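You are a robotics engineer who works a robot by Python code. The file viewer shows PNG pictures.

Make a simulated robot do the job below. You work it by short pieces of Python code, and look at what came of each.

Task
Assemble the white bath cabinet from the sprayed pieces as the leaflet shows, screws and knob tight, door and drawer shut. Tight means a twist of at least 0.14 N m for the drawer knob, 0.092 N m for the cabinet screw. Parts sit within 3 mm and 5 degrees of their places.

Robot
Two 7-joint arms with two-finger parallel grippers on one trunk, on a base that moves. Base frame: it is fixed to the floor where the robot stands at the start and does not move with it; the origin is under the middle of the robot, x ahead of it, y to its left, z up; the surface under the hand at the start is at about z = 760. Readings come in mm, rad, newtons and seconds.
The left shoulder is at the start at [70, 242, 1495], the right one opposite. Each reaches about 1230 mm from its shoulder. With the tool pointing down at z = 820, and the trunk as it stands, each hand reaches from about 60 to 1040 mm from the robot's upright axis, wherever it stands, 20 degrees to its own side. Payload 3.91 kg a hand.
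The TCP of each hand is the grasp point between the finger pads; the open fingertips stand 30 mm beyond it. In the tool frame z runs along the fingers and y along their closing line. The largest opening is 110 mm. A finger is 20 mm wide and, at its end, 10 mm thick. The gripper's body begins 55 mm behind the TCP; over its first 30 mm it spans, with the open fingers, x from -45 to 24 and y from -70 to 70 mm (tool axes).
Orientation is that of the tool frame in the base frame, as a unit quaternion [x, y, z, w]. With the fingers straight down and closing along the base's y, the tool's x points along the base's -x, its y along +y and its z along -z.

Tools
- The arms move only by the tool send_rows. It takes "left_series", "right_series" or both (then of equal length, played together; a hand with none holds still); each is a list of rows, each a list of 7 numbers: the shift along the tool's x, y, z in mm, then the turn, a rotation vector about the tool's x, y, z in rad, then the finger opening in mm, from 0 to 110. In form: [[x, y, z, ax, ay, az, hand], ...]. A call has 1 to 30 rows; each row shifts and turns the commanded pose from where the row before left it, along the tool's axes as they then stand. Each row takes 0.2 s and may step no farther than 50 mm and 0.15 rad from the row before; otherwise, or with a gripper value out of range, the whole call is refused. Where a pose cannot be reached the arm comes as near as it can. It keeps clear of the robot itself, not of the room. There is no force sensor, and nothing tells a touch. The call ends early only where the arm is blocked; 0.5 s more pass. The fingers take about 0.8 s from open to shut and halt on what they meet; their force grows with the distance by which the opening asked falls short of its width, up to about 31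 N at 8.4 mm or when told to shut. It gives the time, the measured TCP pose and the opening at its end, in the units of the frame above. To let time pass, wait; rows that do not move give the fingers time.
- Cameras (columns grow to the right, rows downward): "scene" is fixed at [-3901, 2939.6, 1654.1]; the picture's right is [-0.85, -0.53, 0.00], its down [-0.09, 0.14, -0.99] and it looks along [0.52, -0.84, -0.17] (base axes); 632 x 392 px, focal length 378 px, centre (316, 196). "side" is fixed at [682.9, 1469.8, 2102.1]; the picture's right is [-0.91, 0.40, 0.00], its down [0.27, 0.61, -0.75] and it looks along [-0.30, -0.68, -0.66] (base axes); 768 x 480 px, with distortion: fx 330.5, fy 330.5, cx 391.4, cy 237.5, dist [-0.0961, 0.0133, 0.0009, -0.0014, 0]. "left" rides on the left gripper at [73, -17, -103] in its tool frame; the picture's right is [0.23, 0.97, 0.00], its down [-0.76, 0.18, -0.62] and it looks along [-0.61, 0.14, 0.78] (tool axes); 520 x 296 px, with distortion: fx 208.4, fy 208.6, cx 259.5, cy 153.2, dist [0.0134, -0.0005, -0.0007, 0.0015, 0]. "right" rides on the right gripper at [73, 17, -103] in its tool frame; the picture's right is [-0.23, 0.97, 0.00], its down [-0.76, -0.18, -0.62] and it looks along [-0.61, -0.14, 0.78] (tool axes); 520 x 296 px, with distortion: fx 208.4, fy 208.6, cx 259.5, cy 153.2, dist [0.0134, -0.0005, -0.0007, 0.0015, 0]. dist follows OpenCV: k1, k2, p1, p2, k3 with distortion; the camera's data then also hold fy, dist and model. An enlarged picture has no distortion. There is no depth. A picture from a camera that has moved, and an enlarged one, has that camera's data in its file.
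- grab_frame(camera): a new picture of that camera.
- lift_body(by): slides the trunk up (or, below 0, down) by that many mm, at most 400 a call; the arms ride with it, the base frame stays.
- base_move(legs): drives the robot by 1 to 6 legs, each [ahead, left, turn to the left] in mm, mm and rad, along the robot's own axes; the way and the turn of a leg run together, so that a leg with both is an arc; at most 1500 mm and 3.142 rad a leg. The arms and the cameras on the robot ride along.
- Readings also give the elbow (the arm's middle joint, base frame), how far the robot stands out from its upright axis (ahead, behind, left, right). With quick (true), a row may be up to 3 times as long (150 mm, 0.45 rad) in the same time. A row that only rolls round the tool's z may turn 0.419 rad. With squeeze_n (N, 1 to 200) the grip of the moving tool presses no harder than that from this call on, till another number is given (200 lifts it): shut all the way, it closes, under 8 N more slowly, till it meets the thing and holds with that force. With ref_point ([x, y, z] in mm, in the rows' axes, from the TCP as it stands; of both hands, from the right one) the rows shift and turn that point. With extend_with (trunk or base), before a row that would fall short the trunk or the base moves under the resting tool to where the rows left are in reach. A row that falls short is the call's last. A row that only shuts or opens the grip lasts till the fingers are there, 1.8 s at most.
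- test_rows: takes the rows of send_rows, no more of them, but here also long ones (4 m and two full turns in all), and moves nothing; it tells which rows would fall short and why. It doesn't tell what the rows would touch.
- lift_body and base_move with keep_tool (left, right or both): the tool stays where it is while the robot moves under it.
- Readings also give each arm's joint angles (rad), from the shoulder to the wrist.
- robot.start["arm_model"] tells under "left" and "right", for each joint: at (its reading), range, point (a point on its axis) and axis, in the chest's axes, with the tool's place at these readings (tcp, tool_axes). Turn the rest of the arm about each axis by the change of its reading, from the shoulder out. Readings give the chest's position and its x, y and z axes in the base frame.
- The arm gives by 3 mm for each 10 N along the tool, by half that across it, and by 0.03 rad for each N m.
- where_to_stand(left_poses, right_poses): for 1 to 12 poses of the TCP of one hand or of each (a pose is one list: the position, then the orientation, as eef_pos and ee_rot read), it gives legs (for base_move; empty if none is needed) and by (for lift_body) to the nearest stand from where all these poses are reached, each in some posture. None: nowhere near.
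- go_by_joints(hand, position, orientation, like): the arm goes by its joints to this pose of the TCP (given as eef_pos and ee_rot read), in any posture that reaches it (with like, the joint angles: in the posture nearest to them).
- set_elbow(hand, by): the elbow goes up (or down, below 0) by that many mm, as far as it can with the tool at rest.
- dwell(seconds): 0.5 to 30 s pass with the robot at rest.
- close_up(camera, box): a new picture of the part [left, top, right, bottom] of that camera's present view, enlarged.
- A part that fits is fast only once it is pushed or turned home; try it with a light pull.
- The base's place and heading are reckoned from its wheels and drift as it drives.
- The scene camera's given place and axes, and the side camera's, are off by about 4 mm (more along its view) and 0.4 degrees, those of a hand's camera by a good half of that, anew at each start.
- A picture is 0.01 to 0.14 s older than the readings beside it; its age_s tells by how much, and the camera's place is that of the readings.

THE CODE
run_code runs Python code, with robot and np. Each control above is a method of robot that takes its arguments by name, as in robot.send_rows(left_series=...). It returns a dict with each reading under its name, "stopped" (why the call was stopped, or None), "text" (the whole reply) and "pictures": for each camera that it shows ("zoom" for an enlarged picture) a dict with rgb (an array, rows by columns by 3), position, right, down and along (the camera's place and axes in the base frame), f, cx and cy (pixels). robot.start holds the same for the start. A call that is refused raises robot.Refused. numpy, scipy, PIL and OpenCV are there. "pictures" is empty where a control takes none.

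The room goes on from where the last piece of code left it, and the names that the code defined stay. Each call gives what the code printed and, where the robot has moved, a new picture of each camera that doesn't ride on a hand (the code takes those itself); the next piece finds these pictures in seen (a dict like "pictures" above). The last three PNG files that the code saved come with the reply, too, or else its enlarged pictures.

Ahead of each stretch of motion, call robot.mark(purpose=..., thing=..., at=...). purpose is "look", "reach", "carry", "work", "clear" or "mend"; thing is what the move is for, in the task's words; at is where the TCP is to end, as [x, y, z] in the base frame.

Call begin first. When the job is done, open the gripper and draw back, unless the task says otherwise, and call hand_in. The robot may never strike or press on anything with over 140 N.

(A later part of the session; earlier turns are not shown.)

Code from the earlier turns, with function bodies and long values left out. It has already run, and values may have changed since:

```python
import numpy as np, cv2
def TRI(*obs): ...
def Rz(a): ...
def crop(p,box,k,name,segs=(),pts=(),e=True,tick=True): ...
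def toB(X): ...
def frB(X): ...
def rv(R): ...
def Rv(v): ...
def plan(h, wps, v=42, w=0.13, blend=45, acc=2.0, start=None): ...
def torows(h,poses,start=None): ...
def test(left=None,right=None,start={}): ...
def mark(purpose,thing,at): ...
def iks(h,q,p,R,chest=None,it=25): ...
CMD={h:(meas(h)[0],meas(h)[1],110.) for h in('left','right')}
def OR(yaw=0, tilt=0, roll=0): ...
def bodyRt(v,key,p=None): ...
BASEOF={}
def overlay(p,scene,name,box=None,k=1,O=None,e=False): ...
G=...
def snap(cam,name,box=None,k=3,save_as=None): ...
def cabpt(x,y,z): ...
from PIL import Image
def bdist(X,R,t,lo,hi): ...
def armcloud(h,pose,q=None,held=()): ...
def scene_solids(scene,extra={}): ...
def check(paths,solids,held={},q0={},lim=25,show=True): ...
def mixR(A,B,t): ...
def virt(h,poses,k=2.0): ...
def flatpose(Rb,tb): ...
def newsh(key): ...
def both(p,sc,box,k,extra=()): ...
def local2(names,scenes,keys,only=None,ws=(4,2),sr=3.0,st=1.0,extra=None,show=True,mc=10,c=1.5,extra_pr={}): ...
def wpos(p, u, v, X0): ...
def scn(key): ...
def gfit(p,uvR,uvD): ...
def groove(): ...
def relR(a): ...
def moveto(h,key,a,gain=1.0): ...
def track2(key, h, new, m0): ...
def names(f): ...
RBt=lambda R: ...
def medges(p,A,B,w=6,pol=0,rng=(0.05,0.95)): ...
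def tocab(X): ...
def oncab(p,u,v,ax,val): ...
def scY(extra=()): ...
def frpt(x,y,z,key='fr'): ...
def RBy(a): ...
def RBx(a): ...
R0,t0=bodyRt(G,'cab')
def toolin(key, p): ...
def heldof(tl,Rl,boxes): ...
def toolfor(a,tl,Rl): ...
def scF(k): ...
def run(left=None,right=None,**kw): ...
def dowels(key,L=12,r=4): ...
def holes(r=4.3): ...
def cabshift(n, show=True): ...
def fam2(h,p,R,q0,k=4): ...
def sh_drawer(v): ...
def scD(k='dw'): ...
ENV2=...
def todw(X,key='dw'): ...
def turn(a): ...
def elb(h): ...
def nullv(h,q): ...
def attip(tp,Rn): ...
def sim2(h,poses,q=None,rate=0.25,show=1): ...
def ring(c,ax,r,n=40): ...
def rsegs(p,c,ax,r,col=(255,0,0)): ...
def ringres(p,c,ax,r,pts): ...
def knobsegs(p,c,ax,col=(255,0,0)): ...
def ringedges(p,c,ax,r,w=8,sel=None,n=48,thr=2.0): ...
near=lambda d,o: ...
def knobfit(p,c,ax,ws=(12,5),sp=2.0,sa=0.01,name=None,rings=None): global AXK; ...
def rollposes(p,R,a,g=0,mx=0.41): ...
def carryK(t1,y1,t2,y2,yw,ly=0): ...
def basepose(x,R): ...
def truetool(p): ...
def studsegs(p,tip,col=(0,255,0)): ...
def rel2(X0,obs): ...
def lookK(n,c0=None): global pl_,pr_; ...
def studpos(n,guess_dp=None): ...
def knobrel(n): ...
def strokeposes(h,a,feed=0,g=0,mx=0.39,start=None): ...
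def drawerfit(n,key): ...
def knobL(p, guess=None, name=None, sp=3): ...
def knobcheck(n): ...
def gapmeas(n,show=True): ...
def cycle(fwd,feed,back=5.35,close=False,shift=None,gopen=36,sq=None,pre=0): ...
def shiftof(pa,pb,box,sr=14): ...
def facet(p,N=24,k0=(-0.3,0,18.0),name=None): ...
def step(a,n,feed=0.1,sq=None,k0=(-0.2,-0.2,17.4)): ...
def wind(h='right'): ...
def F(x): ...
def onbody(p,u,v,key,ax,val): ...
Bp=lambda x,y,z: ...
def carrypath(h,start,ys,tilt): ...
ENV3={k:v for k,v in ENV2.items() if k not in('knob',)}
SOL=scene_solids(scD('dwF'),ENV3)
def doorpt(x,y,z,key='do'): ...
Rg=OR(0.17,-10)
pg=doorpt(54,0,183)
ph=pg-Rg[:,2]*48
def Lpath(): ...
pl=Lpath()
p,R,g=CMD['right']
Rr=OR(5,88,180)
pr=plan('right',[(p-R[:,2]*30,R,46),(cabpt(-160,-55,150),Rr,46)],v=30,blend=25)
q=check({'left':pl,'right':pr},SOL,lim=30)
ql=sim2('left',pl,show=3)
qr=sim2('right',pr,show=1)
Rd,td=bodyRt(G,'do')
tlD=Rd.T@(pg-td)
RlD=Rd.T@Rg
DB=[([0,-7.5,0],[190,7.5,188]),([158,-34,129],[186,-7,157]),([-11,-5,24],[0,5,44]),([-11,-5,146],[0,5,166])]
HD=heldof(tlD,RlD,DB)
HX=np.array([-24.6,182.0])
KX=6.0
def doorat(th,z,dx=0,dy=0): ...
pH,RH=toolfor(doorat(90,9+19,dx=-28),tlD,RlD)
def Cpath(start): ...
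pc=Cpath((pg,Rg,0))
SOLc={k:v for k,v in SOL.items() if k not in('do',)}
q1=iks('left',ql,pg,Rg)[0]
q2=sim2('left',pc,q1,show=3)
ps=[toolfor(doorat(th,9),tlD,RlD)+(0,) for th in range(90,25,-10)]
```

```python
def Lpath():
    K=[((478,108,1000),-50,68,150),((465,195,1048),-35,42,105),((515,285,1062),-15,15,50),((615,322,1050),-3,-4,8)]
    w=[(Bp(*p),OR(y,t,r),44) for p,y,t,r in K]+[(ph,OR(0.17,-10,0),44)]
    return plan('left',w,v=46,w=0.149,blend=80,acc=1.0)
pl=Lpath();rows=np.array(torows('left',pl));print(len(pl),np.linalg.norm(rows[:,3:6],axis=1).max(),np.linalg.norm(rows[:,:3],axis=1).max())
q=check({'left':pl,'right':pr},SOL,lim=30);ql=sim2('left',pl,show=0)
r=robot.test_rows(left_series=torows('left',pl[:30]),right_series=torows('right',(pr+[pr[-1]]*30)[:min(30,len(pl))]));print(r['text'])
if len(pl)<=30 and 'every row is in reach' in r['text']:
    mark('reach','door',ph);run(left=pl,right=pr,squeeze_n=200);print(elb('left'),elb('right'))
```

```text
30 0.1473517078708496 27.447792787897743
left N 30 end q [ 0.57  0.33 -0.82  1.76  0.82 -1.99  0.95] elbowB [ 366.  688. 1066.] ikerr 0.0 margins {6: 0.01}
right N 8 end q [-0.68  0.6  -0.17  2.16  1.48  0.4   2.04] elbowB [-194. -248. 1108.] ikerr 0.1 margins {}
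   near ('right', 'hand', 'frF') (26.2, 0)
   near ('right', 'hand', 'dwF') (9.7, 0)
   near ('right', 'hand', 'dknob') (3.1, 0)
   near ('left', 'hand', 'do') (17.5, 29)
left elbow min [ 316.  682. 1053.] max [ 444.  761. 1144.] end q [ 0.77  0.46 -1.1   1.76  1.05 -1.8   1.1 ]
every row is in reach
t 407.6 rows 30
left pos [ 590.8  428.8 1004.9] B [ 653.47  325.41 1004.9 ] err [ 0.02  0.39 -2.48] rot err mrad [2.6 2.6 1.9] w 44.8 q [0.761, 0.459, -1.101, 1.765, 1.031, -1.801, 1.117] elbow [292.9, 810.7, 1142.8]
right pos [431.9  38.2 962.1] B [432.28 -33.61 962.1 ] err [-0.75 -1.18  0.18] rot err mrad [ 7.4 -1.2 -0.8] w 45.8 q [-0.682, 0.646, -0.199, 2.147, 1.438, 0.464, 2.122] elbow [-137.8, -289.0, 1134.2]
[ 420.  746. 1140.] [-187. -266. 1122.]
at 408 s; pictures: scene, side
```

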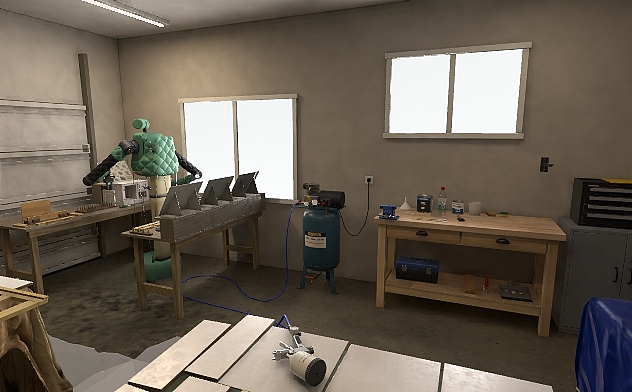

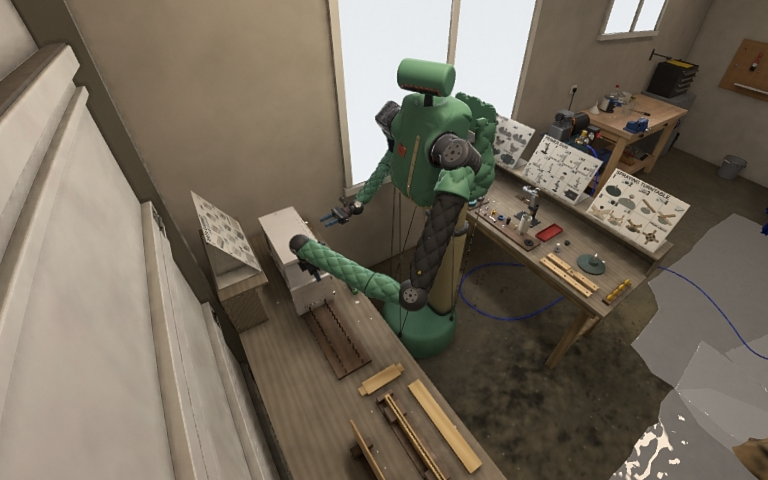

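```python
pL=snap('left','L145',k=3);pR=snap('right','R145',k=3)
sc=scD('dwF')
overlay(pL,sc,'a.png',e=True);overlay(pR,sc,'b.png',e=True)
```

```text
at 408 s; pictures: a.png, b.png
```

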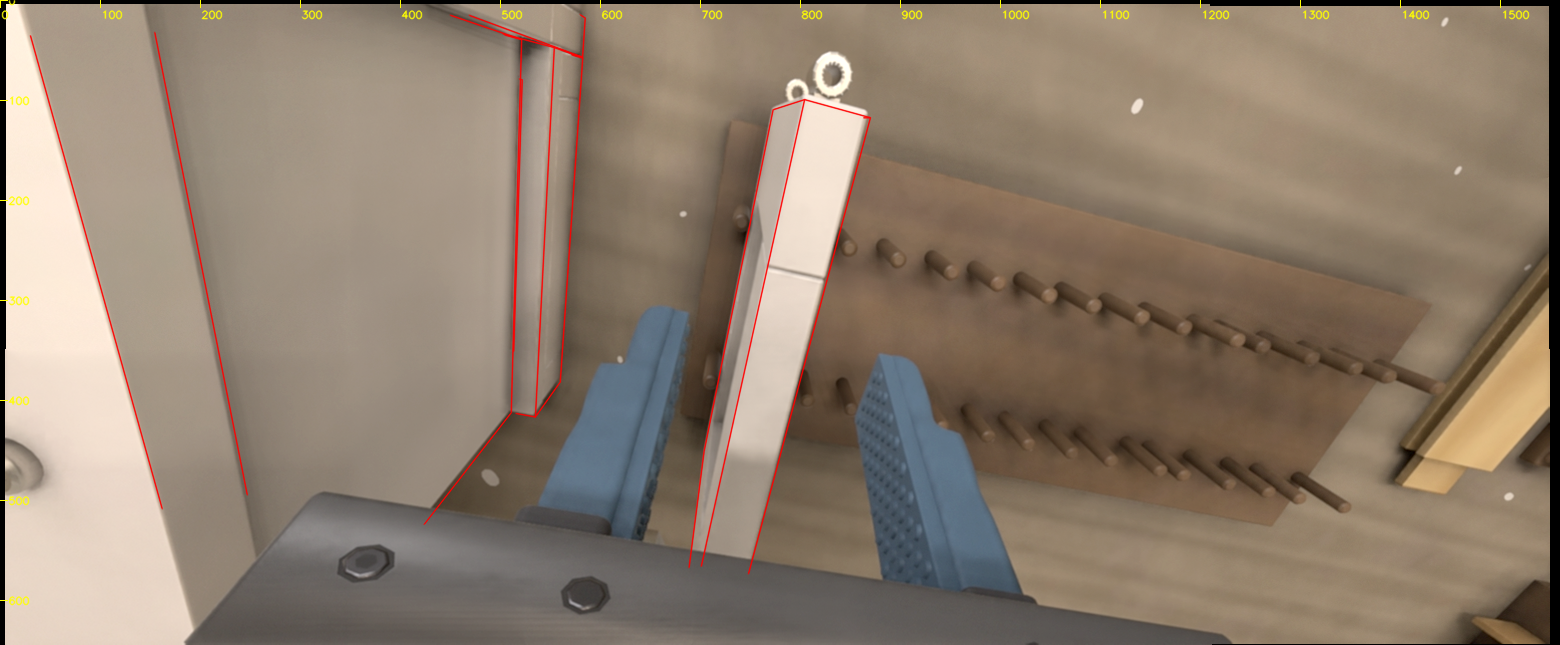

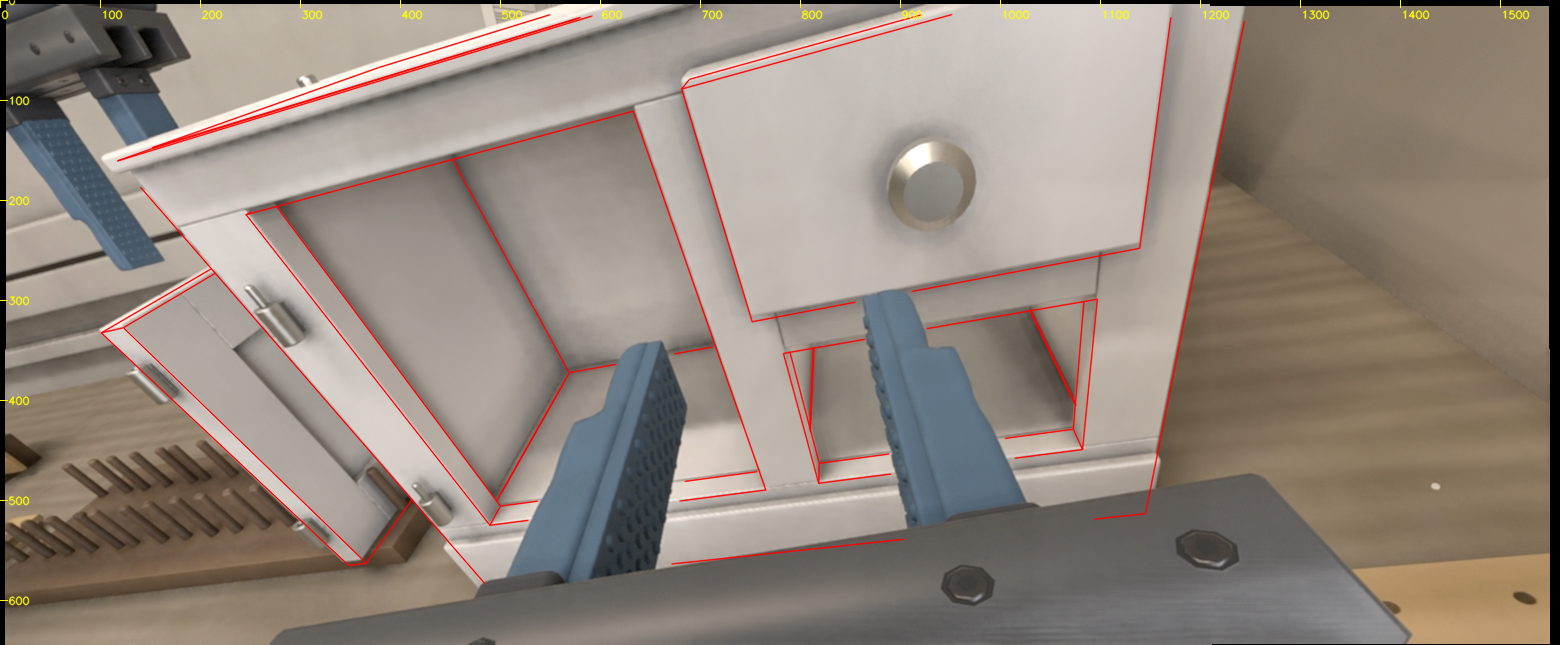

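```python
G['do0']=np.array(G['do']).copy()
u=local2(['L145','R145'],[sc,sc],{'do':[1.5,1.5,0.3,0.3,0.2,0.4],'doH':2.0,'dwF':[1,1,0.5,0.3,0.3,0.3]},ws=(7,4,2),sr=5,st=2,show=True)
pRh=snap('right','R145h',box=(35,85,165,190),k=10);pRh['dp']=pR['dp']
pLh=snap('left','L145h',box=(250,8,300,48),k=12);pLh['dp']=pL['dp']
overlay(pRh,sc,'a.png',e=True);overlay(pLh,sc,'b.png',k=2,e=False)
```

```text
do [591.03, 326.13, 777.23, -0.09, 0.02, 0.14] +- [0.35, 0.29, 0.26, 0.1, 0.11, 0.11]
doH 186.11 +- 0.33
dwF [-15.76, -100.25, 110.94, -0.36, -0.36, 0.11] +- [0.38, 0.2, 0.22, 0.13, 0.25, 0.25]
dp_L145 [0.04, 3.13, -2.12, 1.51, 1.88, 1.41] +- [1.37, 1.59, 1.39, 0.53, 0.57, 0.36]
dp_R145 [-6.7, 1.36, 0.58, -0.32, 0.85, 0.07] +- [0.66, 0.99, 0.93, 0.27, 0.32, 0.33]
rms 1.19 max 2.54
at 408 s; pictures: a.png, b.png
```

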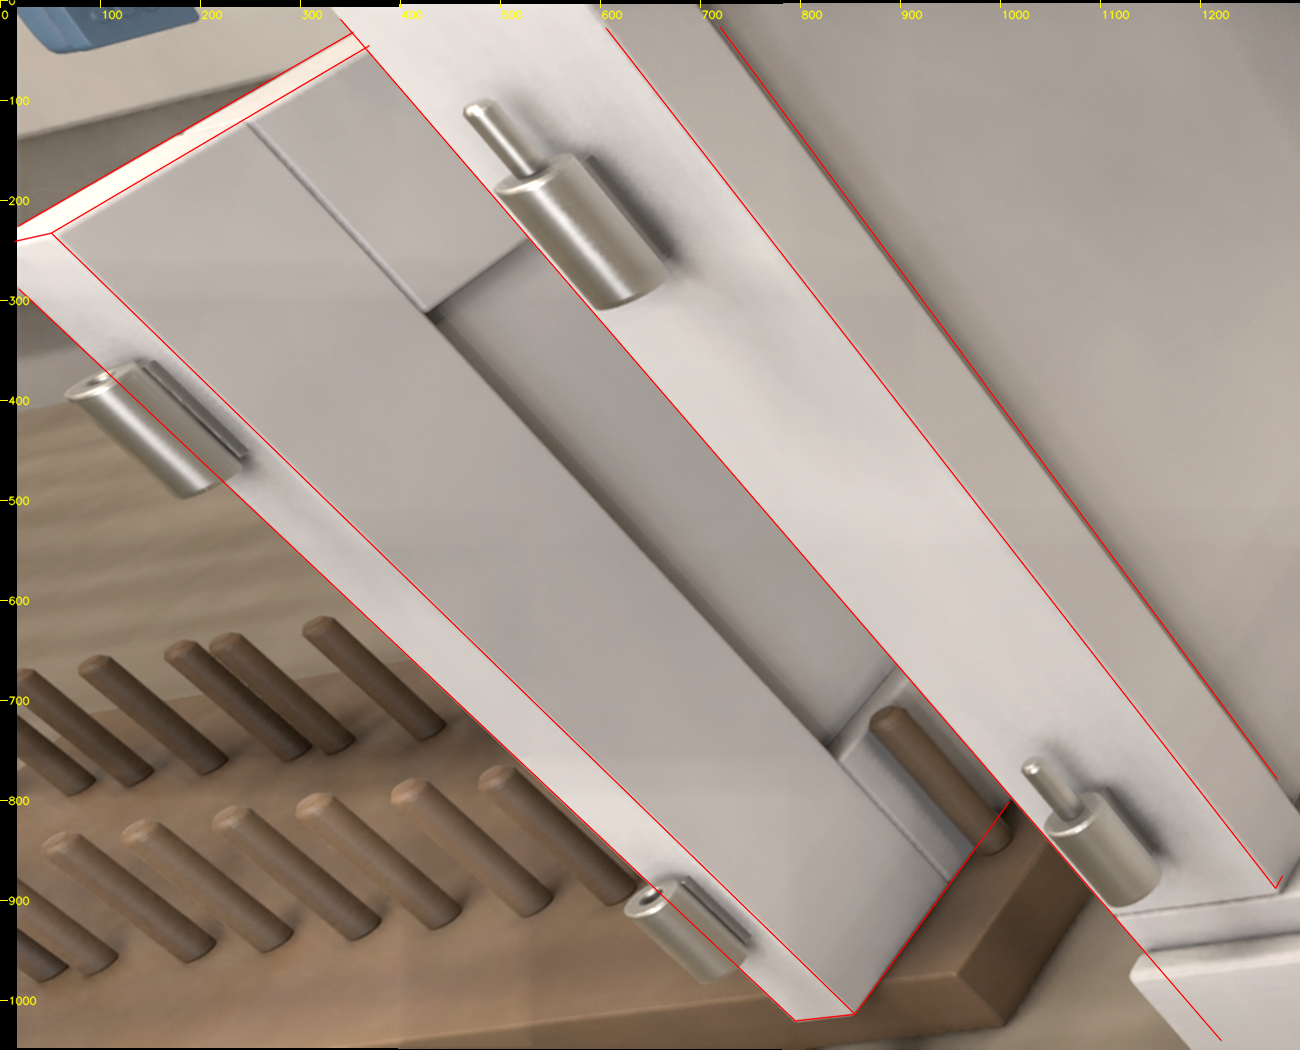

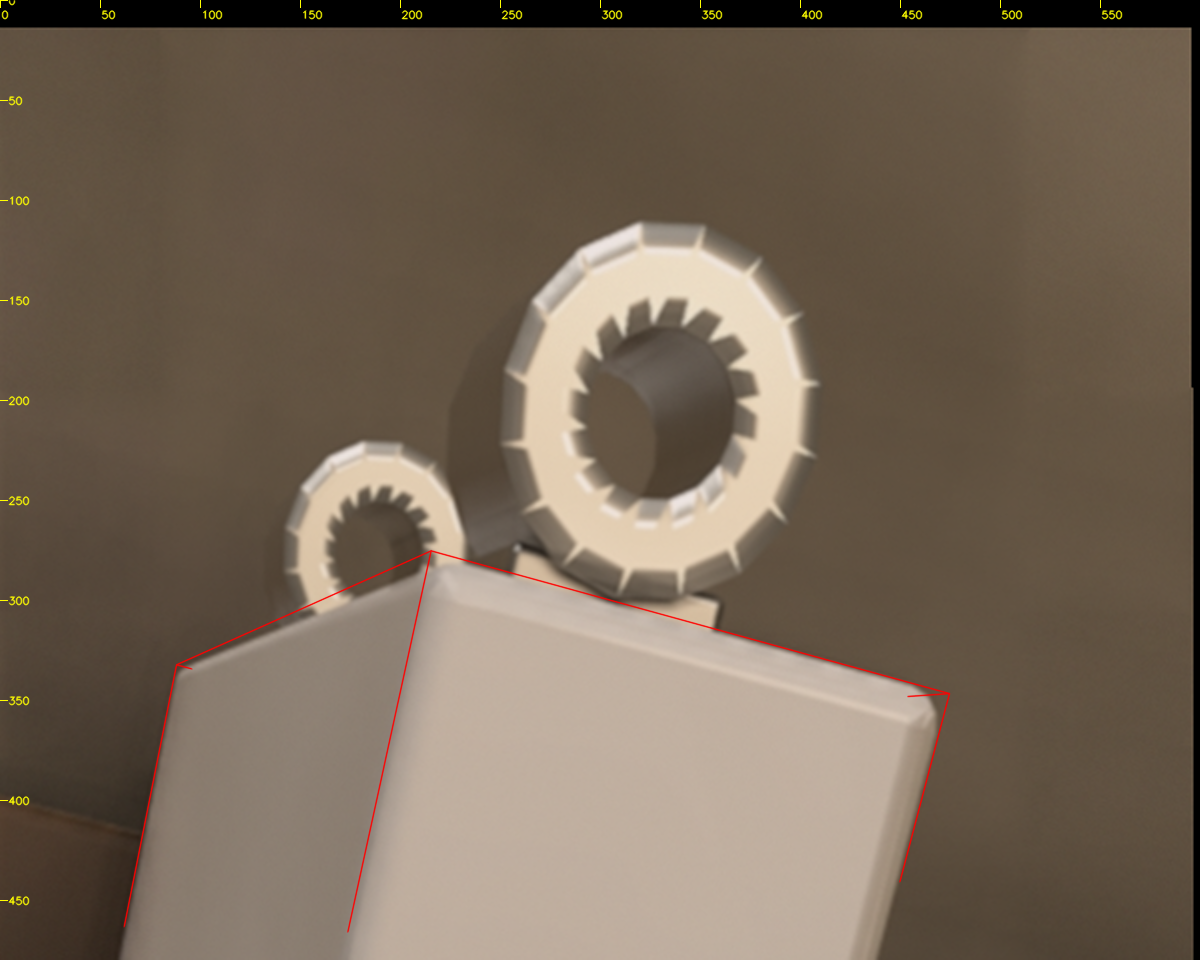

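```python
G['dwF']=G['dwK'].copy()
Rd,td=bodyRt(G,'do')
for nm,a,b in(('upper knuckle top',(328.5,205),(102,381)),('lower knuckle top',(187.5,275),(653,897))):
    X,e=TRI((pLh,*a),(pRh,*b));print(nm,((X-td)@Rd).round(2),e)
for nm,b in(('upper kn top',(102,381)),('upper kn bottom',(208,478)),('lower kn top',(653,897)),('lower kn bottom',(720,963))): print(nm,onbody(pRh,*b,'do',0,-6).round(2),onbody(pRh,*b,'do',1,0).round(2))
for nm,b in(('up pin tip',(477,106)),('up barrel top',(537,174)),('up barrel bottom',(631,287)),('lo pin tip',(1033,765)),('lo barrel top',(1076,814)),('lo barrel bottom',(1131,882))): print(nm,onbody(pRh,*b,'frF',0,-24.3).round(2),onbody(pRh,*b,'frF',1,182).round(2))
for z,pts in((165,[(328.5,205),(251,205),(408,205),(330,111),(326,299),(289,205),(368,205)]),(44,[(187.5,275),(142,275),(233,275),(190,220)])):
    print([onbody(pLh,*q,'do',2,z)[:2].round(2).tolist() for q in pts])
print('door top corners',[onbody(pLh,*q,'do',2,186)[:2].round(2).tolist() for q in((217,279),(471,346))])
t,R=truetool(pL);print('tool in door',((t-td)@Rd).round(2),(rv(Rd.T@R@RlD.T)*1000).round(1))
```

```text
upper knuckle top [ -6.39  -0.   164.74] [0.08, 0.08]
lower knuckle top [-6.41 -0.07 44.47] [0.01, 0.01]
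upper kn top [ -6.     0.74 164.58] [ -6.48  -0.   164.76]
upper kn bottom [ -6.     0.29 145.48] [ -6.19   0.   145.57]
lower kn top [-6.    0.58 44.11] [-6.37 -0.   44.43]
lower kn bottom [-6.    1.3  24.61] [-6.84 -0.   25.4 ]
up pin tip [-24.3  181.88 162.39] [-24.2  182.   162.36]
up barrel top [-24.3  181.5  152.55] [-23.86 182.   152.41]
up barrel bottom [-24.3  181.65 135.31] [-23.99 182.   135.18]
lo pin tip [-24.3  181.65  43.69] [-23.99 182.    43.45]
lo barrel top [-24.3  181.34  32.07] [-23.71 182.    31.59]
lo barrel bottom [-24.3  181.72  15.24] [-24.06 182.    15.02]
[[-6.3, -0.08], [-5.19, -4.76], [-7.44, 4.74], [-11.03, -1.3], [-1.4, 1.12], [-5.73, -2.47], [-6.86, 2.31]]
[[-6.43, -0.05], [-5.33, -4.67], [-7.52, 4.59], [-11.25, -0.98]]
door top corners [[0.15, -7.38], [0.01, 7.34]]
tool in door [ 64.29  -0.57 228.61] [4.5 4.  4.2]
at 408 s; pictures: none, as the robot has not moved
```

```python
HX=np.array([-24.45,181.8]);KX=6.35
t,R=truetool(pL);p,Rc,g=CMD['left']
pg=p+(doorpt(54,0,181)-t);Rg2=Rv(0.7*rv(Rd@RlD@R.T))@Rc
pl=plan('left',[(pg,Rg2,30)],v=24)+[(pg,Rg2,0)]
mark('reach','door',pg);run(left=pl)
pL=snap('left','L146',k=3);pR=snap('right','R146',k=3)
G['do1']=np.array(G['do']).copy()
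sc1=[(s,('do1' if k=='do' else k)) for s,k in sc]
u=local2(['L146','R146'],[sc1,sc1],{'do1':[1,1,0.3,0.4,0.2,0.4]},ws=(7,4,2),sr=5,st=2,show=True)
tl,Rl=toolin('do1',pL);print(tl.round(2),(rv(Rl@RlD.T)*1000).round(1))
overlay(pL,sc1,'a.png',e=True)
```

```text
t 410.0 rows 6
left pos [579.6 426.8 957.7] B [642.09 325.29 957.7 ] err [-0.94 -0.38 -2.07] rot err mrad [-0.8  5.2  3.2] w 14.7 q [0.716, 0.461, -1.124, 1.735, 0.986, -1.74, 1.087] elbow [274.0, 807.6, 1128.8]
do1 [590.68, 326.57, 777.42, -0.18, 0.33, 0.17] +- [0.27, 0.28, 0.19, 0.13, 0.09, 0.17]
dp_L146 [0.3, 3.1, -0.31, 1.31, 1.13, 3.11] +- [2.12, 0.92, 1.22, 0.23, 0.64, 0.51]
dp_R146 [-2.95, 1.36, -1.95, -0.89, 0.86, -1.31] +- [0.47, 0.88, 0.78, 0.22, 0.25, 0.25]
rms 1.14 max 2.42
[ 52.06  -0.26 182.58] [ 1.7 -2.7 -3.1]
at 410 s; pictures: scene, side, a.png
```

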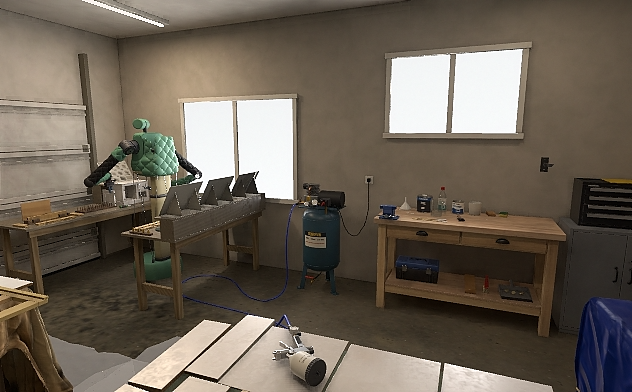

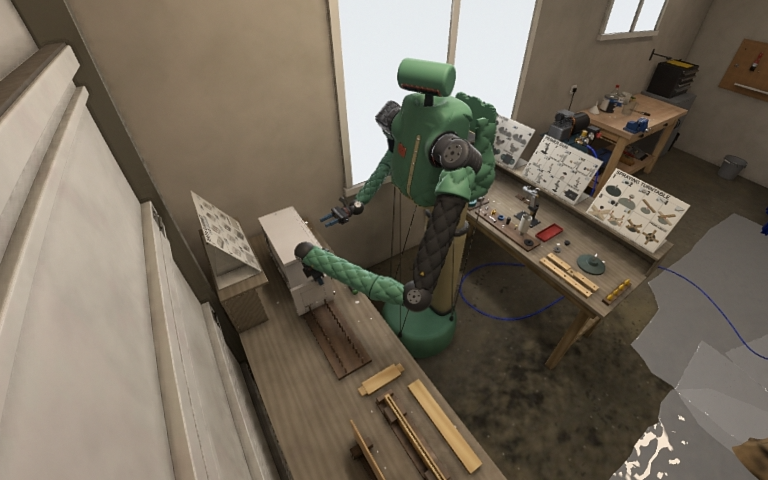

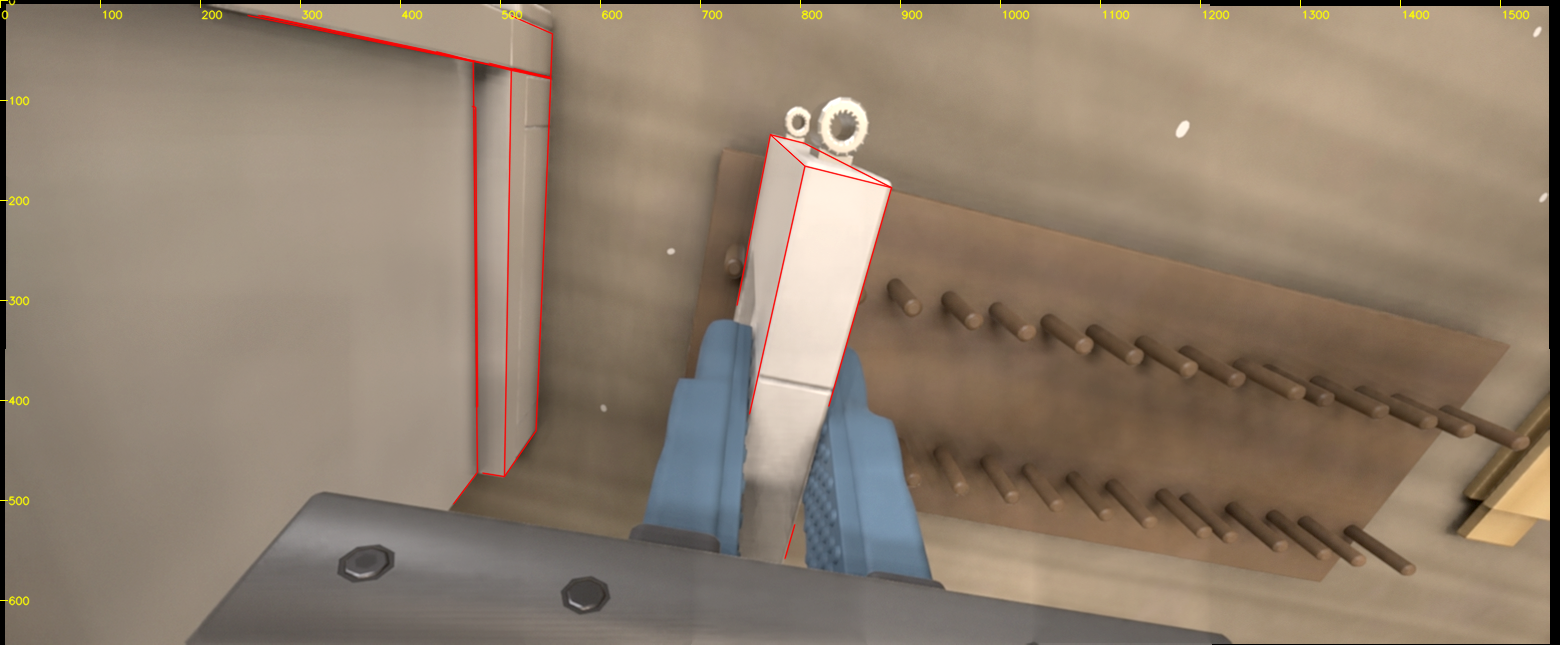

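```python
pLh=snap('left','L146h',box=(248,14,304,66),k=12);pLh['dp']=pL['dp']
tlD2,RlD2=tl.copy(),Rl.copy()
DB=[([0,-7.5,0],[190,7.5,186.5]),([158,-34,129],[186,-7,159]),([-11.3,-5,25],[0,5,44.5]),([-11.3,-5,145.5],[0,5,165])]
HD=heldof(tlD2,RlD2,DB)
SOL['hinges']=[(R0,t0,[-29.5,176.8,15],[-16,186.8,32]),(R0,t0,[-29.5,176.8,135],[-16,186.8,152.5]),(R0,t0,[-26.5,179.8,15],[-22.4,183.8,43.7]),(R0,t0,[-26.5,179.8,135],[-22.4,183.8,162.5])]
SOLc={k:v for k,v in SOL.items() if k not in('do',)}
pH,RH=toolfor(doorat(90,7+11.6+6,dx=-13),tlD2,RlD2);print(toB(pH))
p0,Rs,_=CMD['left'];z=p0[2]+70
YR=lambda a:Rz(a)@Rs
def Cpath():
    return plan('left',[(p0+[0,0,56],Rs,0,24),(Bp(590,331,z),YR(-2),0),(Bp(470,345,z),YR(-16),0),(Bp(418,315,z),YR(-62),0),(Bp(425,240,z-2),YR(-135),0),(pH+R0@[-28,0,2],Rz(4)@RH,0),(pH,RH,0,16)],v=46,w=0.145,blend=[8,40,60,60,50,20,0],acc=1.6)
pc=Cpath();rows=np.array(torows('left',pc));print(len(pc),np.linalg.norm(rows[:,3:6],axis=1).max(),np.linalg.norm(rows[:,:3],axis=1).max())
check({'left':pc},SOLc,held={'left':HD},lim=45)
q2=sim2('left',pc,show=0);print([toB(x[0]).round().tolist() for x in pc[:7]])
for i,s in enumerate(pc):
    X,r,lab=armcloud('left',s,None,HD);X=X[lab=='held'];print(i,[int(min(bdist(X,*b).min() for b in SOLc[k])) for k in('rack','frF','mould','hinges','tpY')],end='; ')
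```

```text
[ 495.33  205.01 1019.17]
28 0.14035718386157292 44.49610567554381
left N 28 end q [ 1.21  0.36 -1.81  2.08  0.92 -1.47 -1.31] elbowB [ 543.  691. 1296.] ikerr 0.0 margins {6: 0.11}
   near ('left', 'held', 'bench') (29.8, 0)
   near ('left', 'held', 'rack') (-27.6, 0)
   near ('left', 'held', 'tpY') (34.6, 27)
   near ('left', 'held', 'frF') (16.3, 27)
   near ('left', 'held', 'mould') (19.4, 27)
   near ('left', 'held', 'hinges') (8.9, 27)
   near ('left', 'held', 'lsY') (32.8, 27)
left elbow min [ 395.  673. 1130.] max [ 564.  815. 1344.] end q [ 1.31  0.33 -1.92  2.08  0.97 -1.37 -1.25]
[[643.0, 326.0, 973.0], [643.0, 326.0, 996.0], [634.0, 326.0, 1018.0], [592.0, 331.0, 1027.0], [548.0, 336.0, 1030.0], [504.0, 340.0, 1030.0], [473.0, 340.0, 1030.0]]
0 [-27, 93, 99, 108, 92]; 1 [-4, 93, 91, 107, 77]; 2 [17, 94, 89, 108, 69]; 3 [26, 98, 94, 112, 67]; 4 [29, 88, 95, 109, 62]; 5 [29, 60, 60, 78, 54]; 6 [29, 36, 35, 52, 38]; 7 [42, 25, 20, 34, 39]; 8 [67, 25, 19, 33, 42]; 9 [94, 30, 27, 31, 52]; 10 [120, 50, 48, 43, 72]; 11 [143, 71, 69, 64, 94]; 12 [160, 92, 90, 87, 114]; 13 [171, 111, 109, 109, 133]; 14 [175, 129, 127, 125, 152]; 15 [171, 143, 140, 137, 165]; 16 [163, 146, 143, 142, 168]; 17 [156, 144, 140, 142, 165]; 18 [149, 137, 132, 137, 157]; 19 [143, 125, 121, 127, 145]; 20 [136, 112, 107, 113, 131]; 21 [129, 95, 91, 97, 115]; 22 [122, 79, 74, 81, 99]; 23 [118, 63, 60, 64, 84]; 24 [116, 51, 49, 49, 72]; 25 [116, 42, 39, 35, 61]; 26 [108, 27, 25, 18, 45]; 27 [103, 16, 19, 8, 34];
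at 410 s; pictures: 4289_zoom.png, 4290_zoom.png, 4291_zoom.png
```

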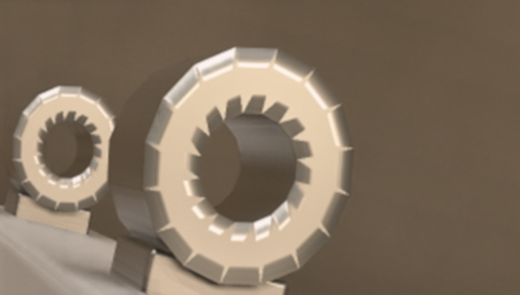

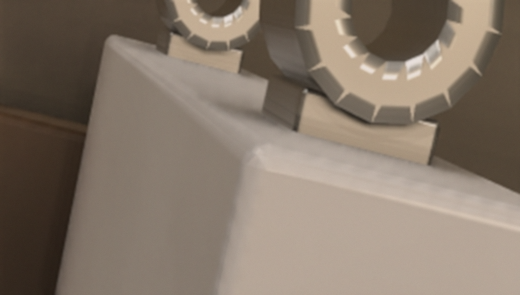

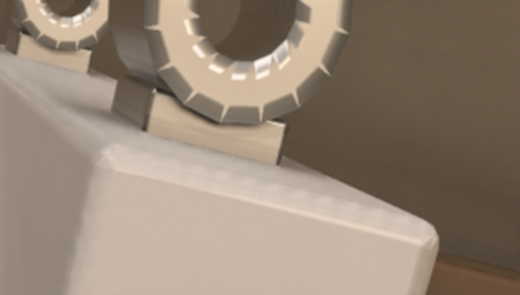

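```python
def Cpath():
    return plan('left',[(p0+[0,0,58],Rs,0,22),(Bp(590,332,z),YR(-1),0),(Bp(462,352,z),YR(-13),0),(Bp(415,318,z),YR(-62),0),(Bp(425,240,z-2),YR(-135),0),(pH+R0@[-28,0,2],Rz(4)@RH,0),(pH,RH,0,15)],v=45,w=0.143,blend=[8,40,60,60,50,20,0],acc=1.6)
pc=Cpath();rows=np.array(torows('left',pc));print(len(pc),np.linalg.norm(rows[:,3:6],axis=1).max(),np.linalg.norm(rows[:,:3],axis=1).max())
D=np.array([[min(bdist(X[lab=='held'],*b).min() for k in('frF','mould','hinges','tpY','lsY') for b in SOLc[k])] for X,r,lab in [armcloud('left',s,None,HD) for s in pc]]).ravel();print(D.round())
r=test(left=pc)
if len(pc)<=30 and 'every row is in reach' in r['text'] and D[:22].min()>22:
    mark('carry','door',pH);run(left=pc);print(elb('left'))
    pL=snap('left','L147',k=3);pR=snap('right','R147',k=3)
    G['dh']=np.array(doorat(90,7+11.6+6,dx=-13),float);BASEOF['dh']='cab'
    scH=[(s,('dh' if k=='do' else k)) for s,k in sc]
    overlay(pL,scH,'a.png',e=True);overlay(pR,scH,'b.png',e=True)
```

```text
29 0.1392281751426908 43.81240958292199
[ 78.  78.  70.  71.  70.  68.  57.  35.  30.  29.  37.  52.  72.  93. 114. 130. 140. 144. 141. 133. 120. 106.  90.  74.  59.  48.  35.  18.   9.]
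test 29 every row is in reach
t 416.4 rows 29
left pos [ 455.8  284.7 1017.4] B [ 496.54  205.57 1017.4 ] err [ 1.1   0.75 -1.77] rot err mrad [-5.2 -0.8  3.1] w 14.7 q [1.292, 0.325, -1.918, 2.084, 0.939, -1.386, -1.232] elbow [445.3, 764.4, 1336.2]
[ 562.  673. 1333.]
at 416 s; pictures: scene, side, a.png, b.png
```

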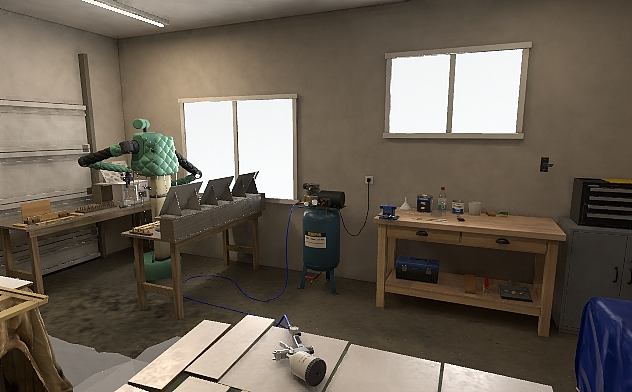

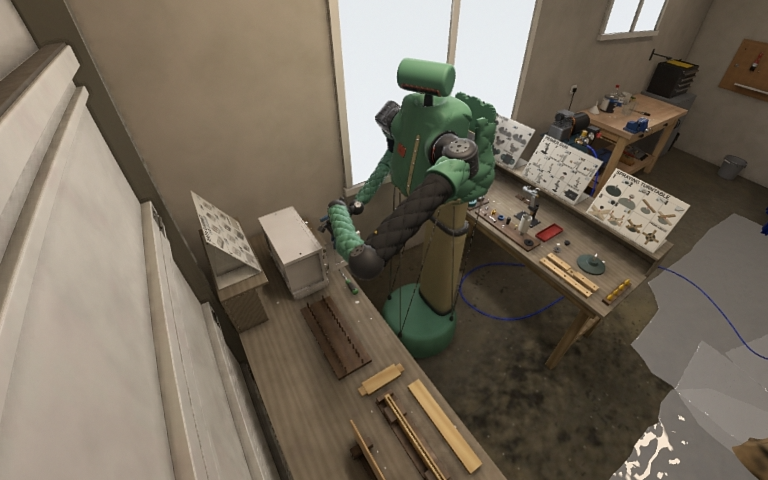

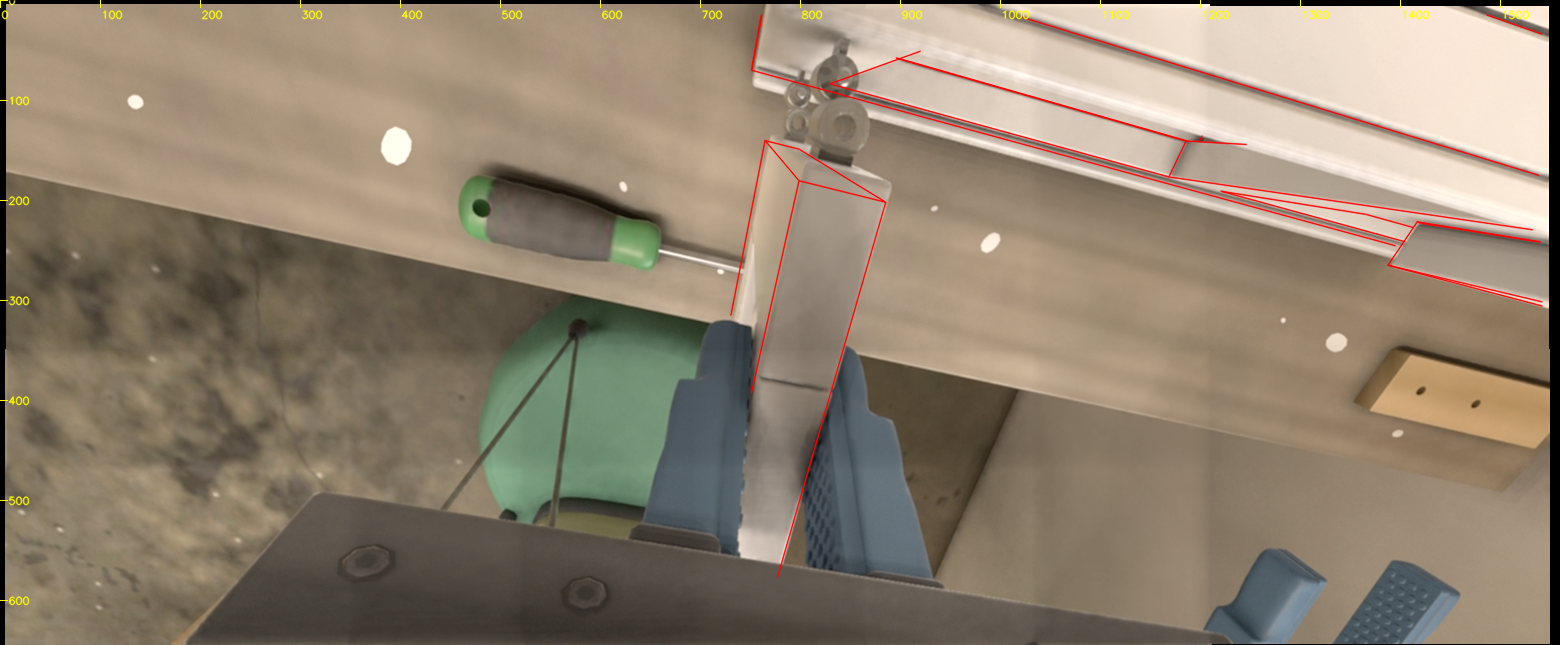

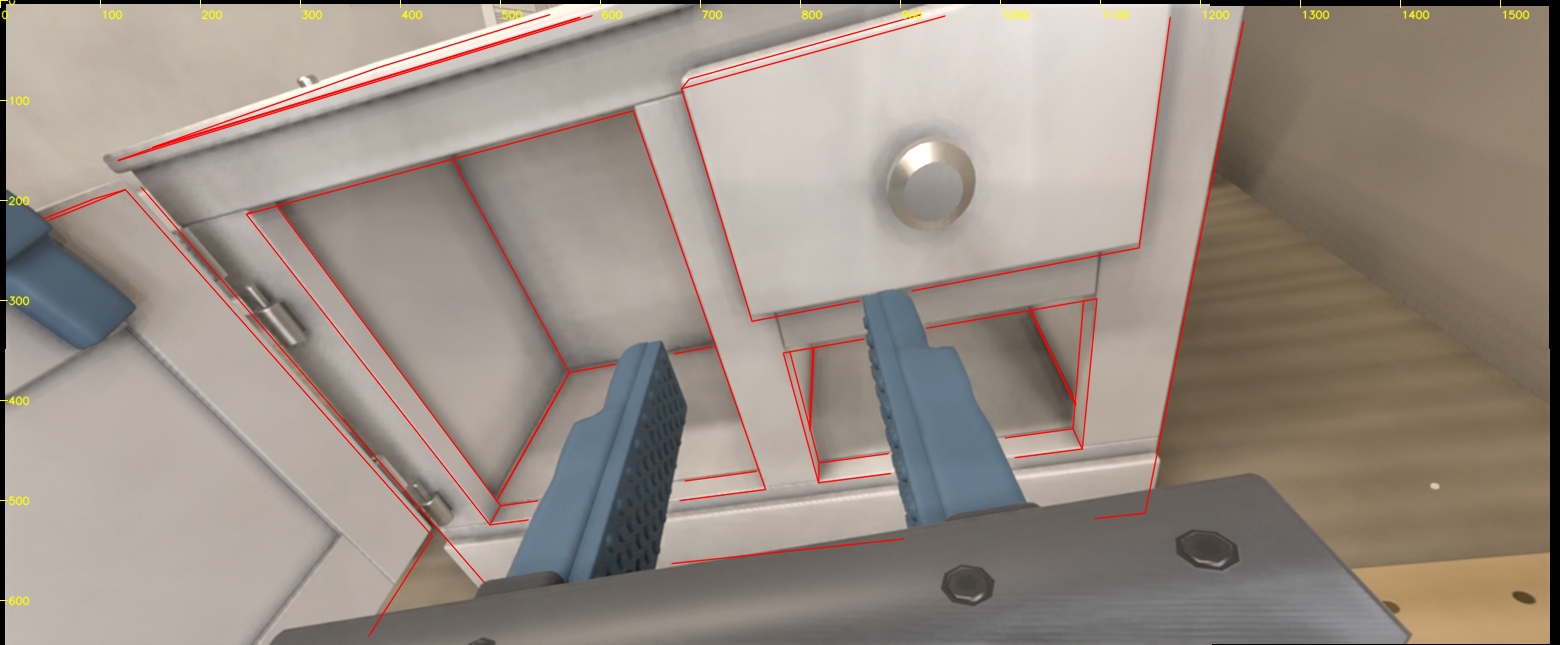

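```python
def hingepics(n):
    global pL,pR,pLh,pRh
    pL=snap('left','L%d'%n,k=3);pR=snap('right','R%d'%n,k=3)
    pLh=snap('left','L%dh'%n,box=(248,8,304,66),k=12);pRh=snap('right','R%dh'%n,box=(40,55,165,190),k=10)
u=local2(['L147','R147'],[scH,scH],{'dh':[3,3,3,0.6,0.6,0.6]},ws=(9,5,2),sr=5,st=2,show=True)
pLh=snap('left','L147h',box=(248,8,304,66),k=12);pRh=snap('right','R147h',box=(40,55,165,190),k=10);pLh['dp']=pL['dp'];pRh['dp']=pR['dp']
def hsegs(p,key):
    S=[];ez=R0[:,2]
    for z,r in((15,4.9),(32,4.9),(43.6,1.5),(135.2,4.9),(152.4,4.9),(162.4,1.5)): S+=rsegs(p,cabpt(HX[0],HX[1],z),ez,r,(255,0,0))
    Rb,tb=bodyRt(G,key)
    for z,r in((25,4.9),(44.4,4.9),(44.4,2.3),(145.4,4.9),(164.7,4.9),(164.7,2.3)): S+=rsegs(p,tb+Rb@[-KX,0,z],Rb[:,2],r,(0,255,0))
    return S
a=crop(pLh,[80,0,560,560],2,None,hsegs(pLh,'dh'));b=crop(pLh,[80,0,560,560],2,None);Image.fromarray(np.hstack([a,b])).save('a.png')
crop(pRh,[0,0,1250,1350],1,'b.png',hsegs(pRh,'dh'))
print(doorat(90,24.6,dx=-13))
```

```text
dh [-42.44, 180.88, 25.09, 0.28, -0.12, -179.97] +- [0.28, 0.24, 0.17, 0.1, 0.09, 0.13]
dp_L147 [2.97, 0.59, 2.08, -0.47, -0.05, 0.61] +- [1.25, 0.63, 0.6, 0.12, 0.37, 0.32]
dp_R147 [-1.67, 0.98, -0.44, -0.62, 0.35, -1.62] +- [0.44, 0.89, 0.94, 0.23, 0.29, 0.24]
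rms 1.11 max 2.54
[np.float64(-43.800000000000004), np.float64(181.8), 24.6, 0, 0, -180]
at 416 s; pictures: a.png, b.png
```

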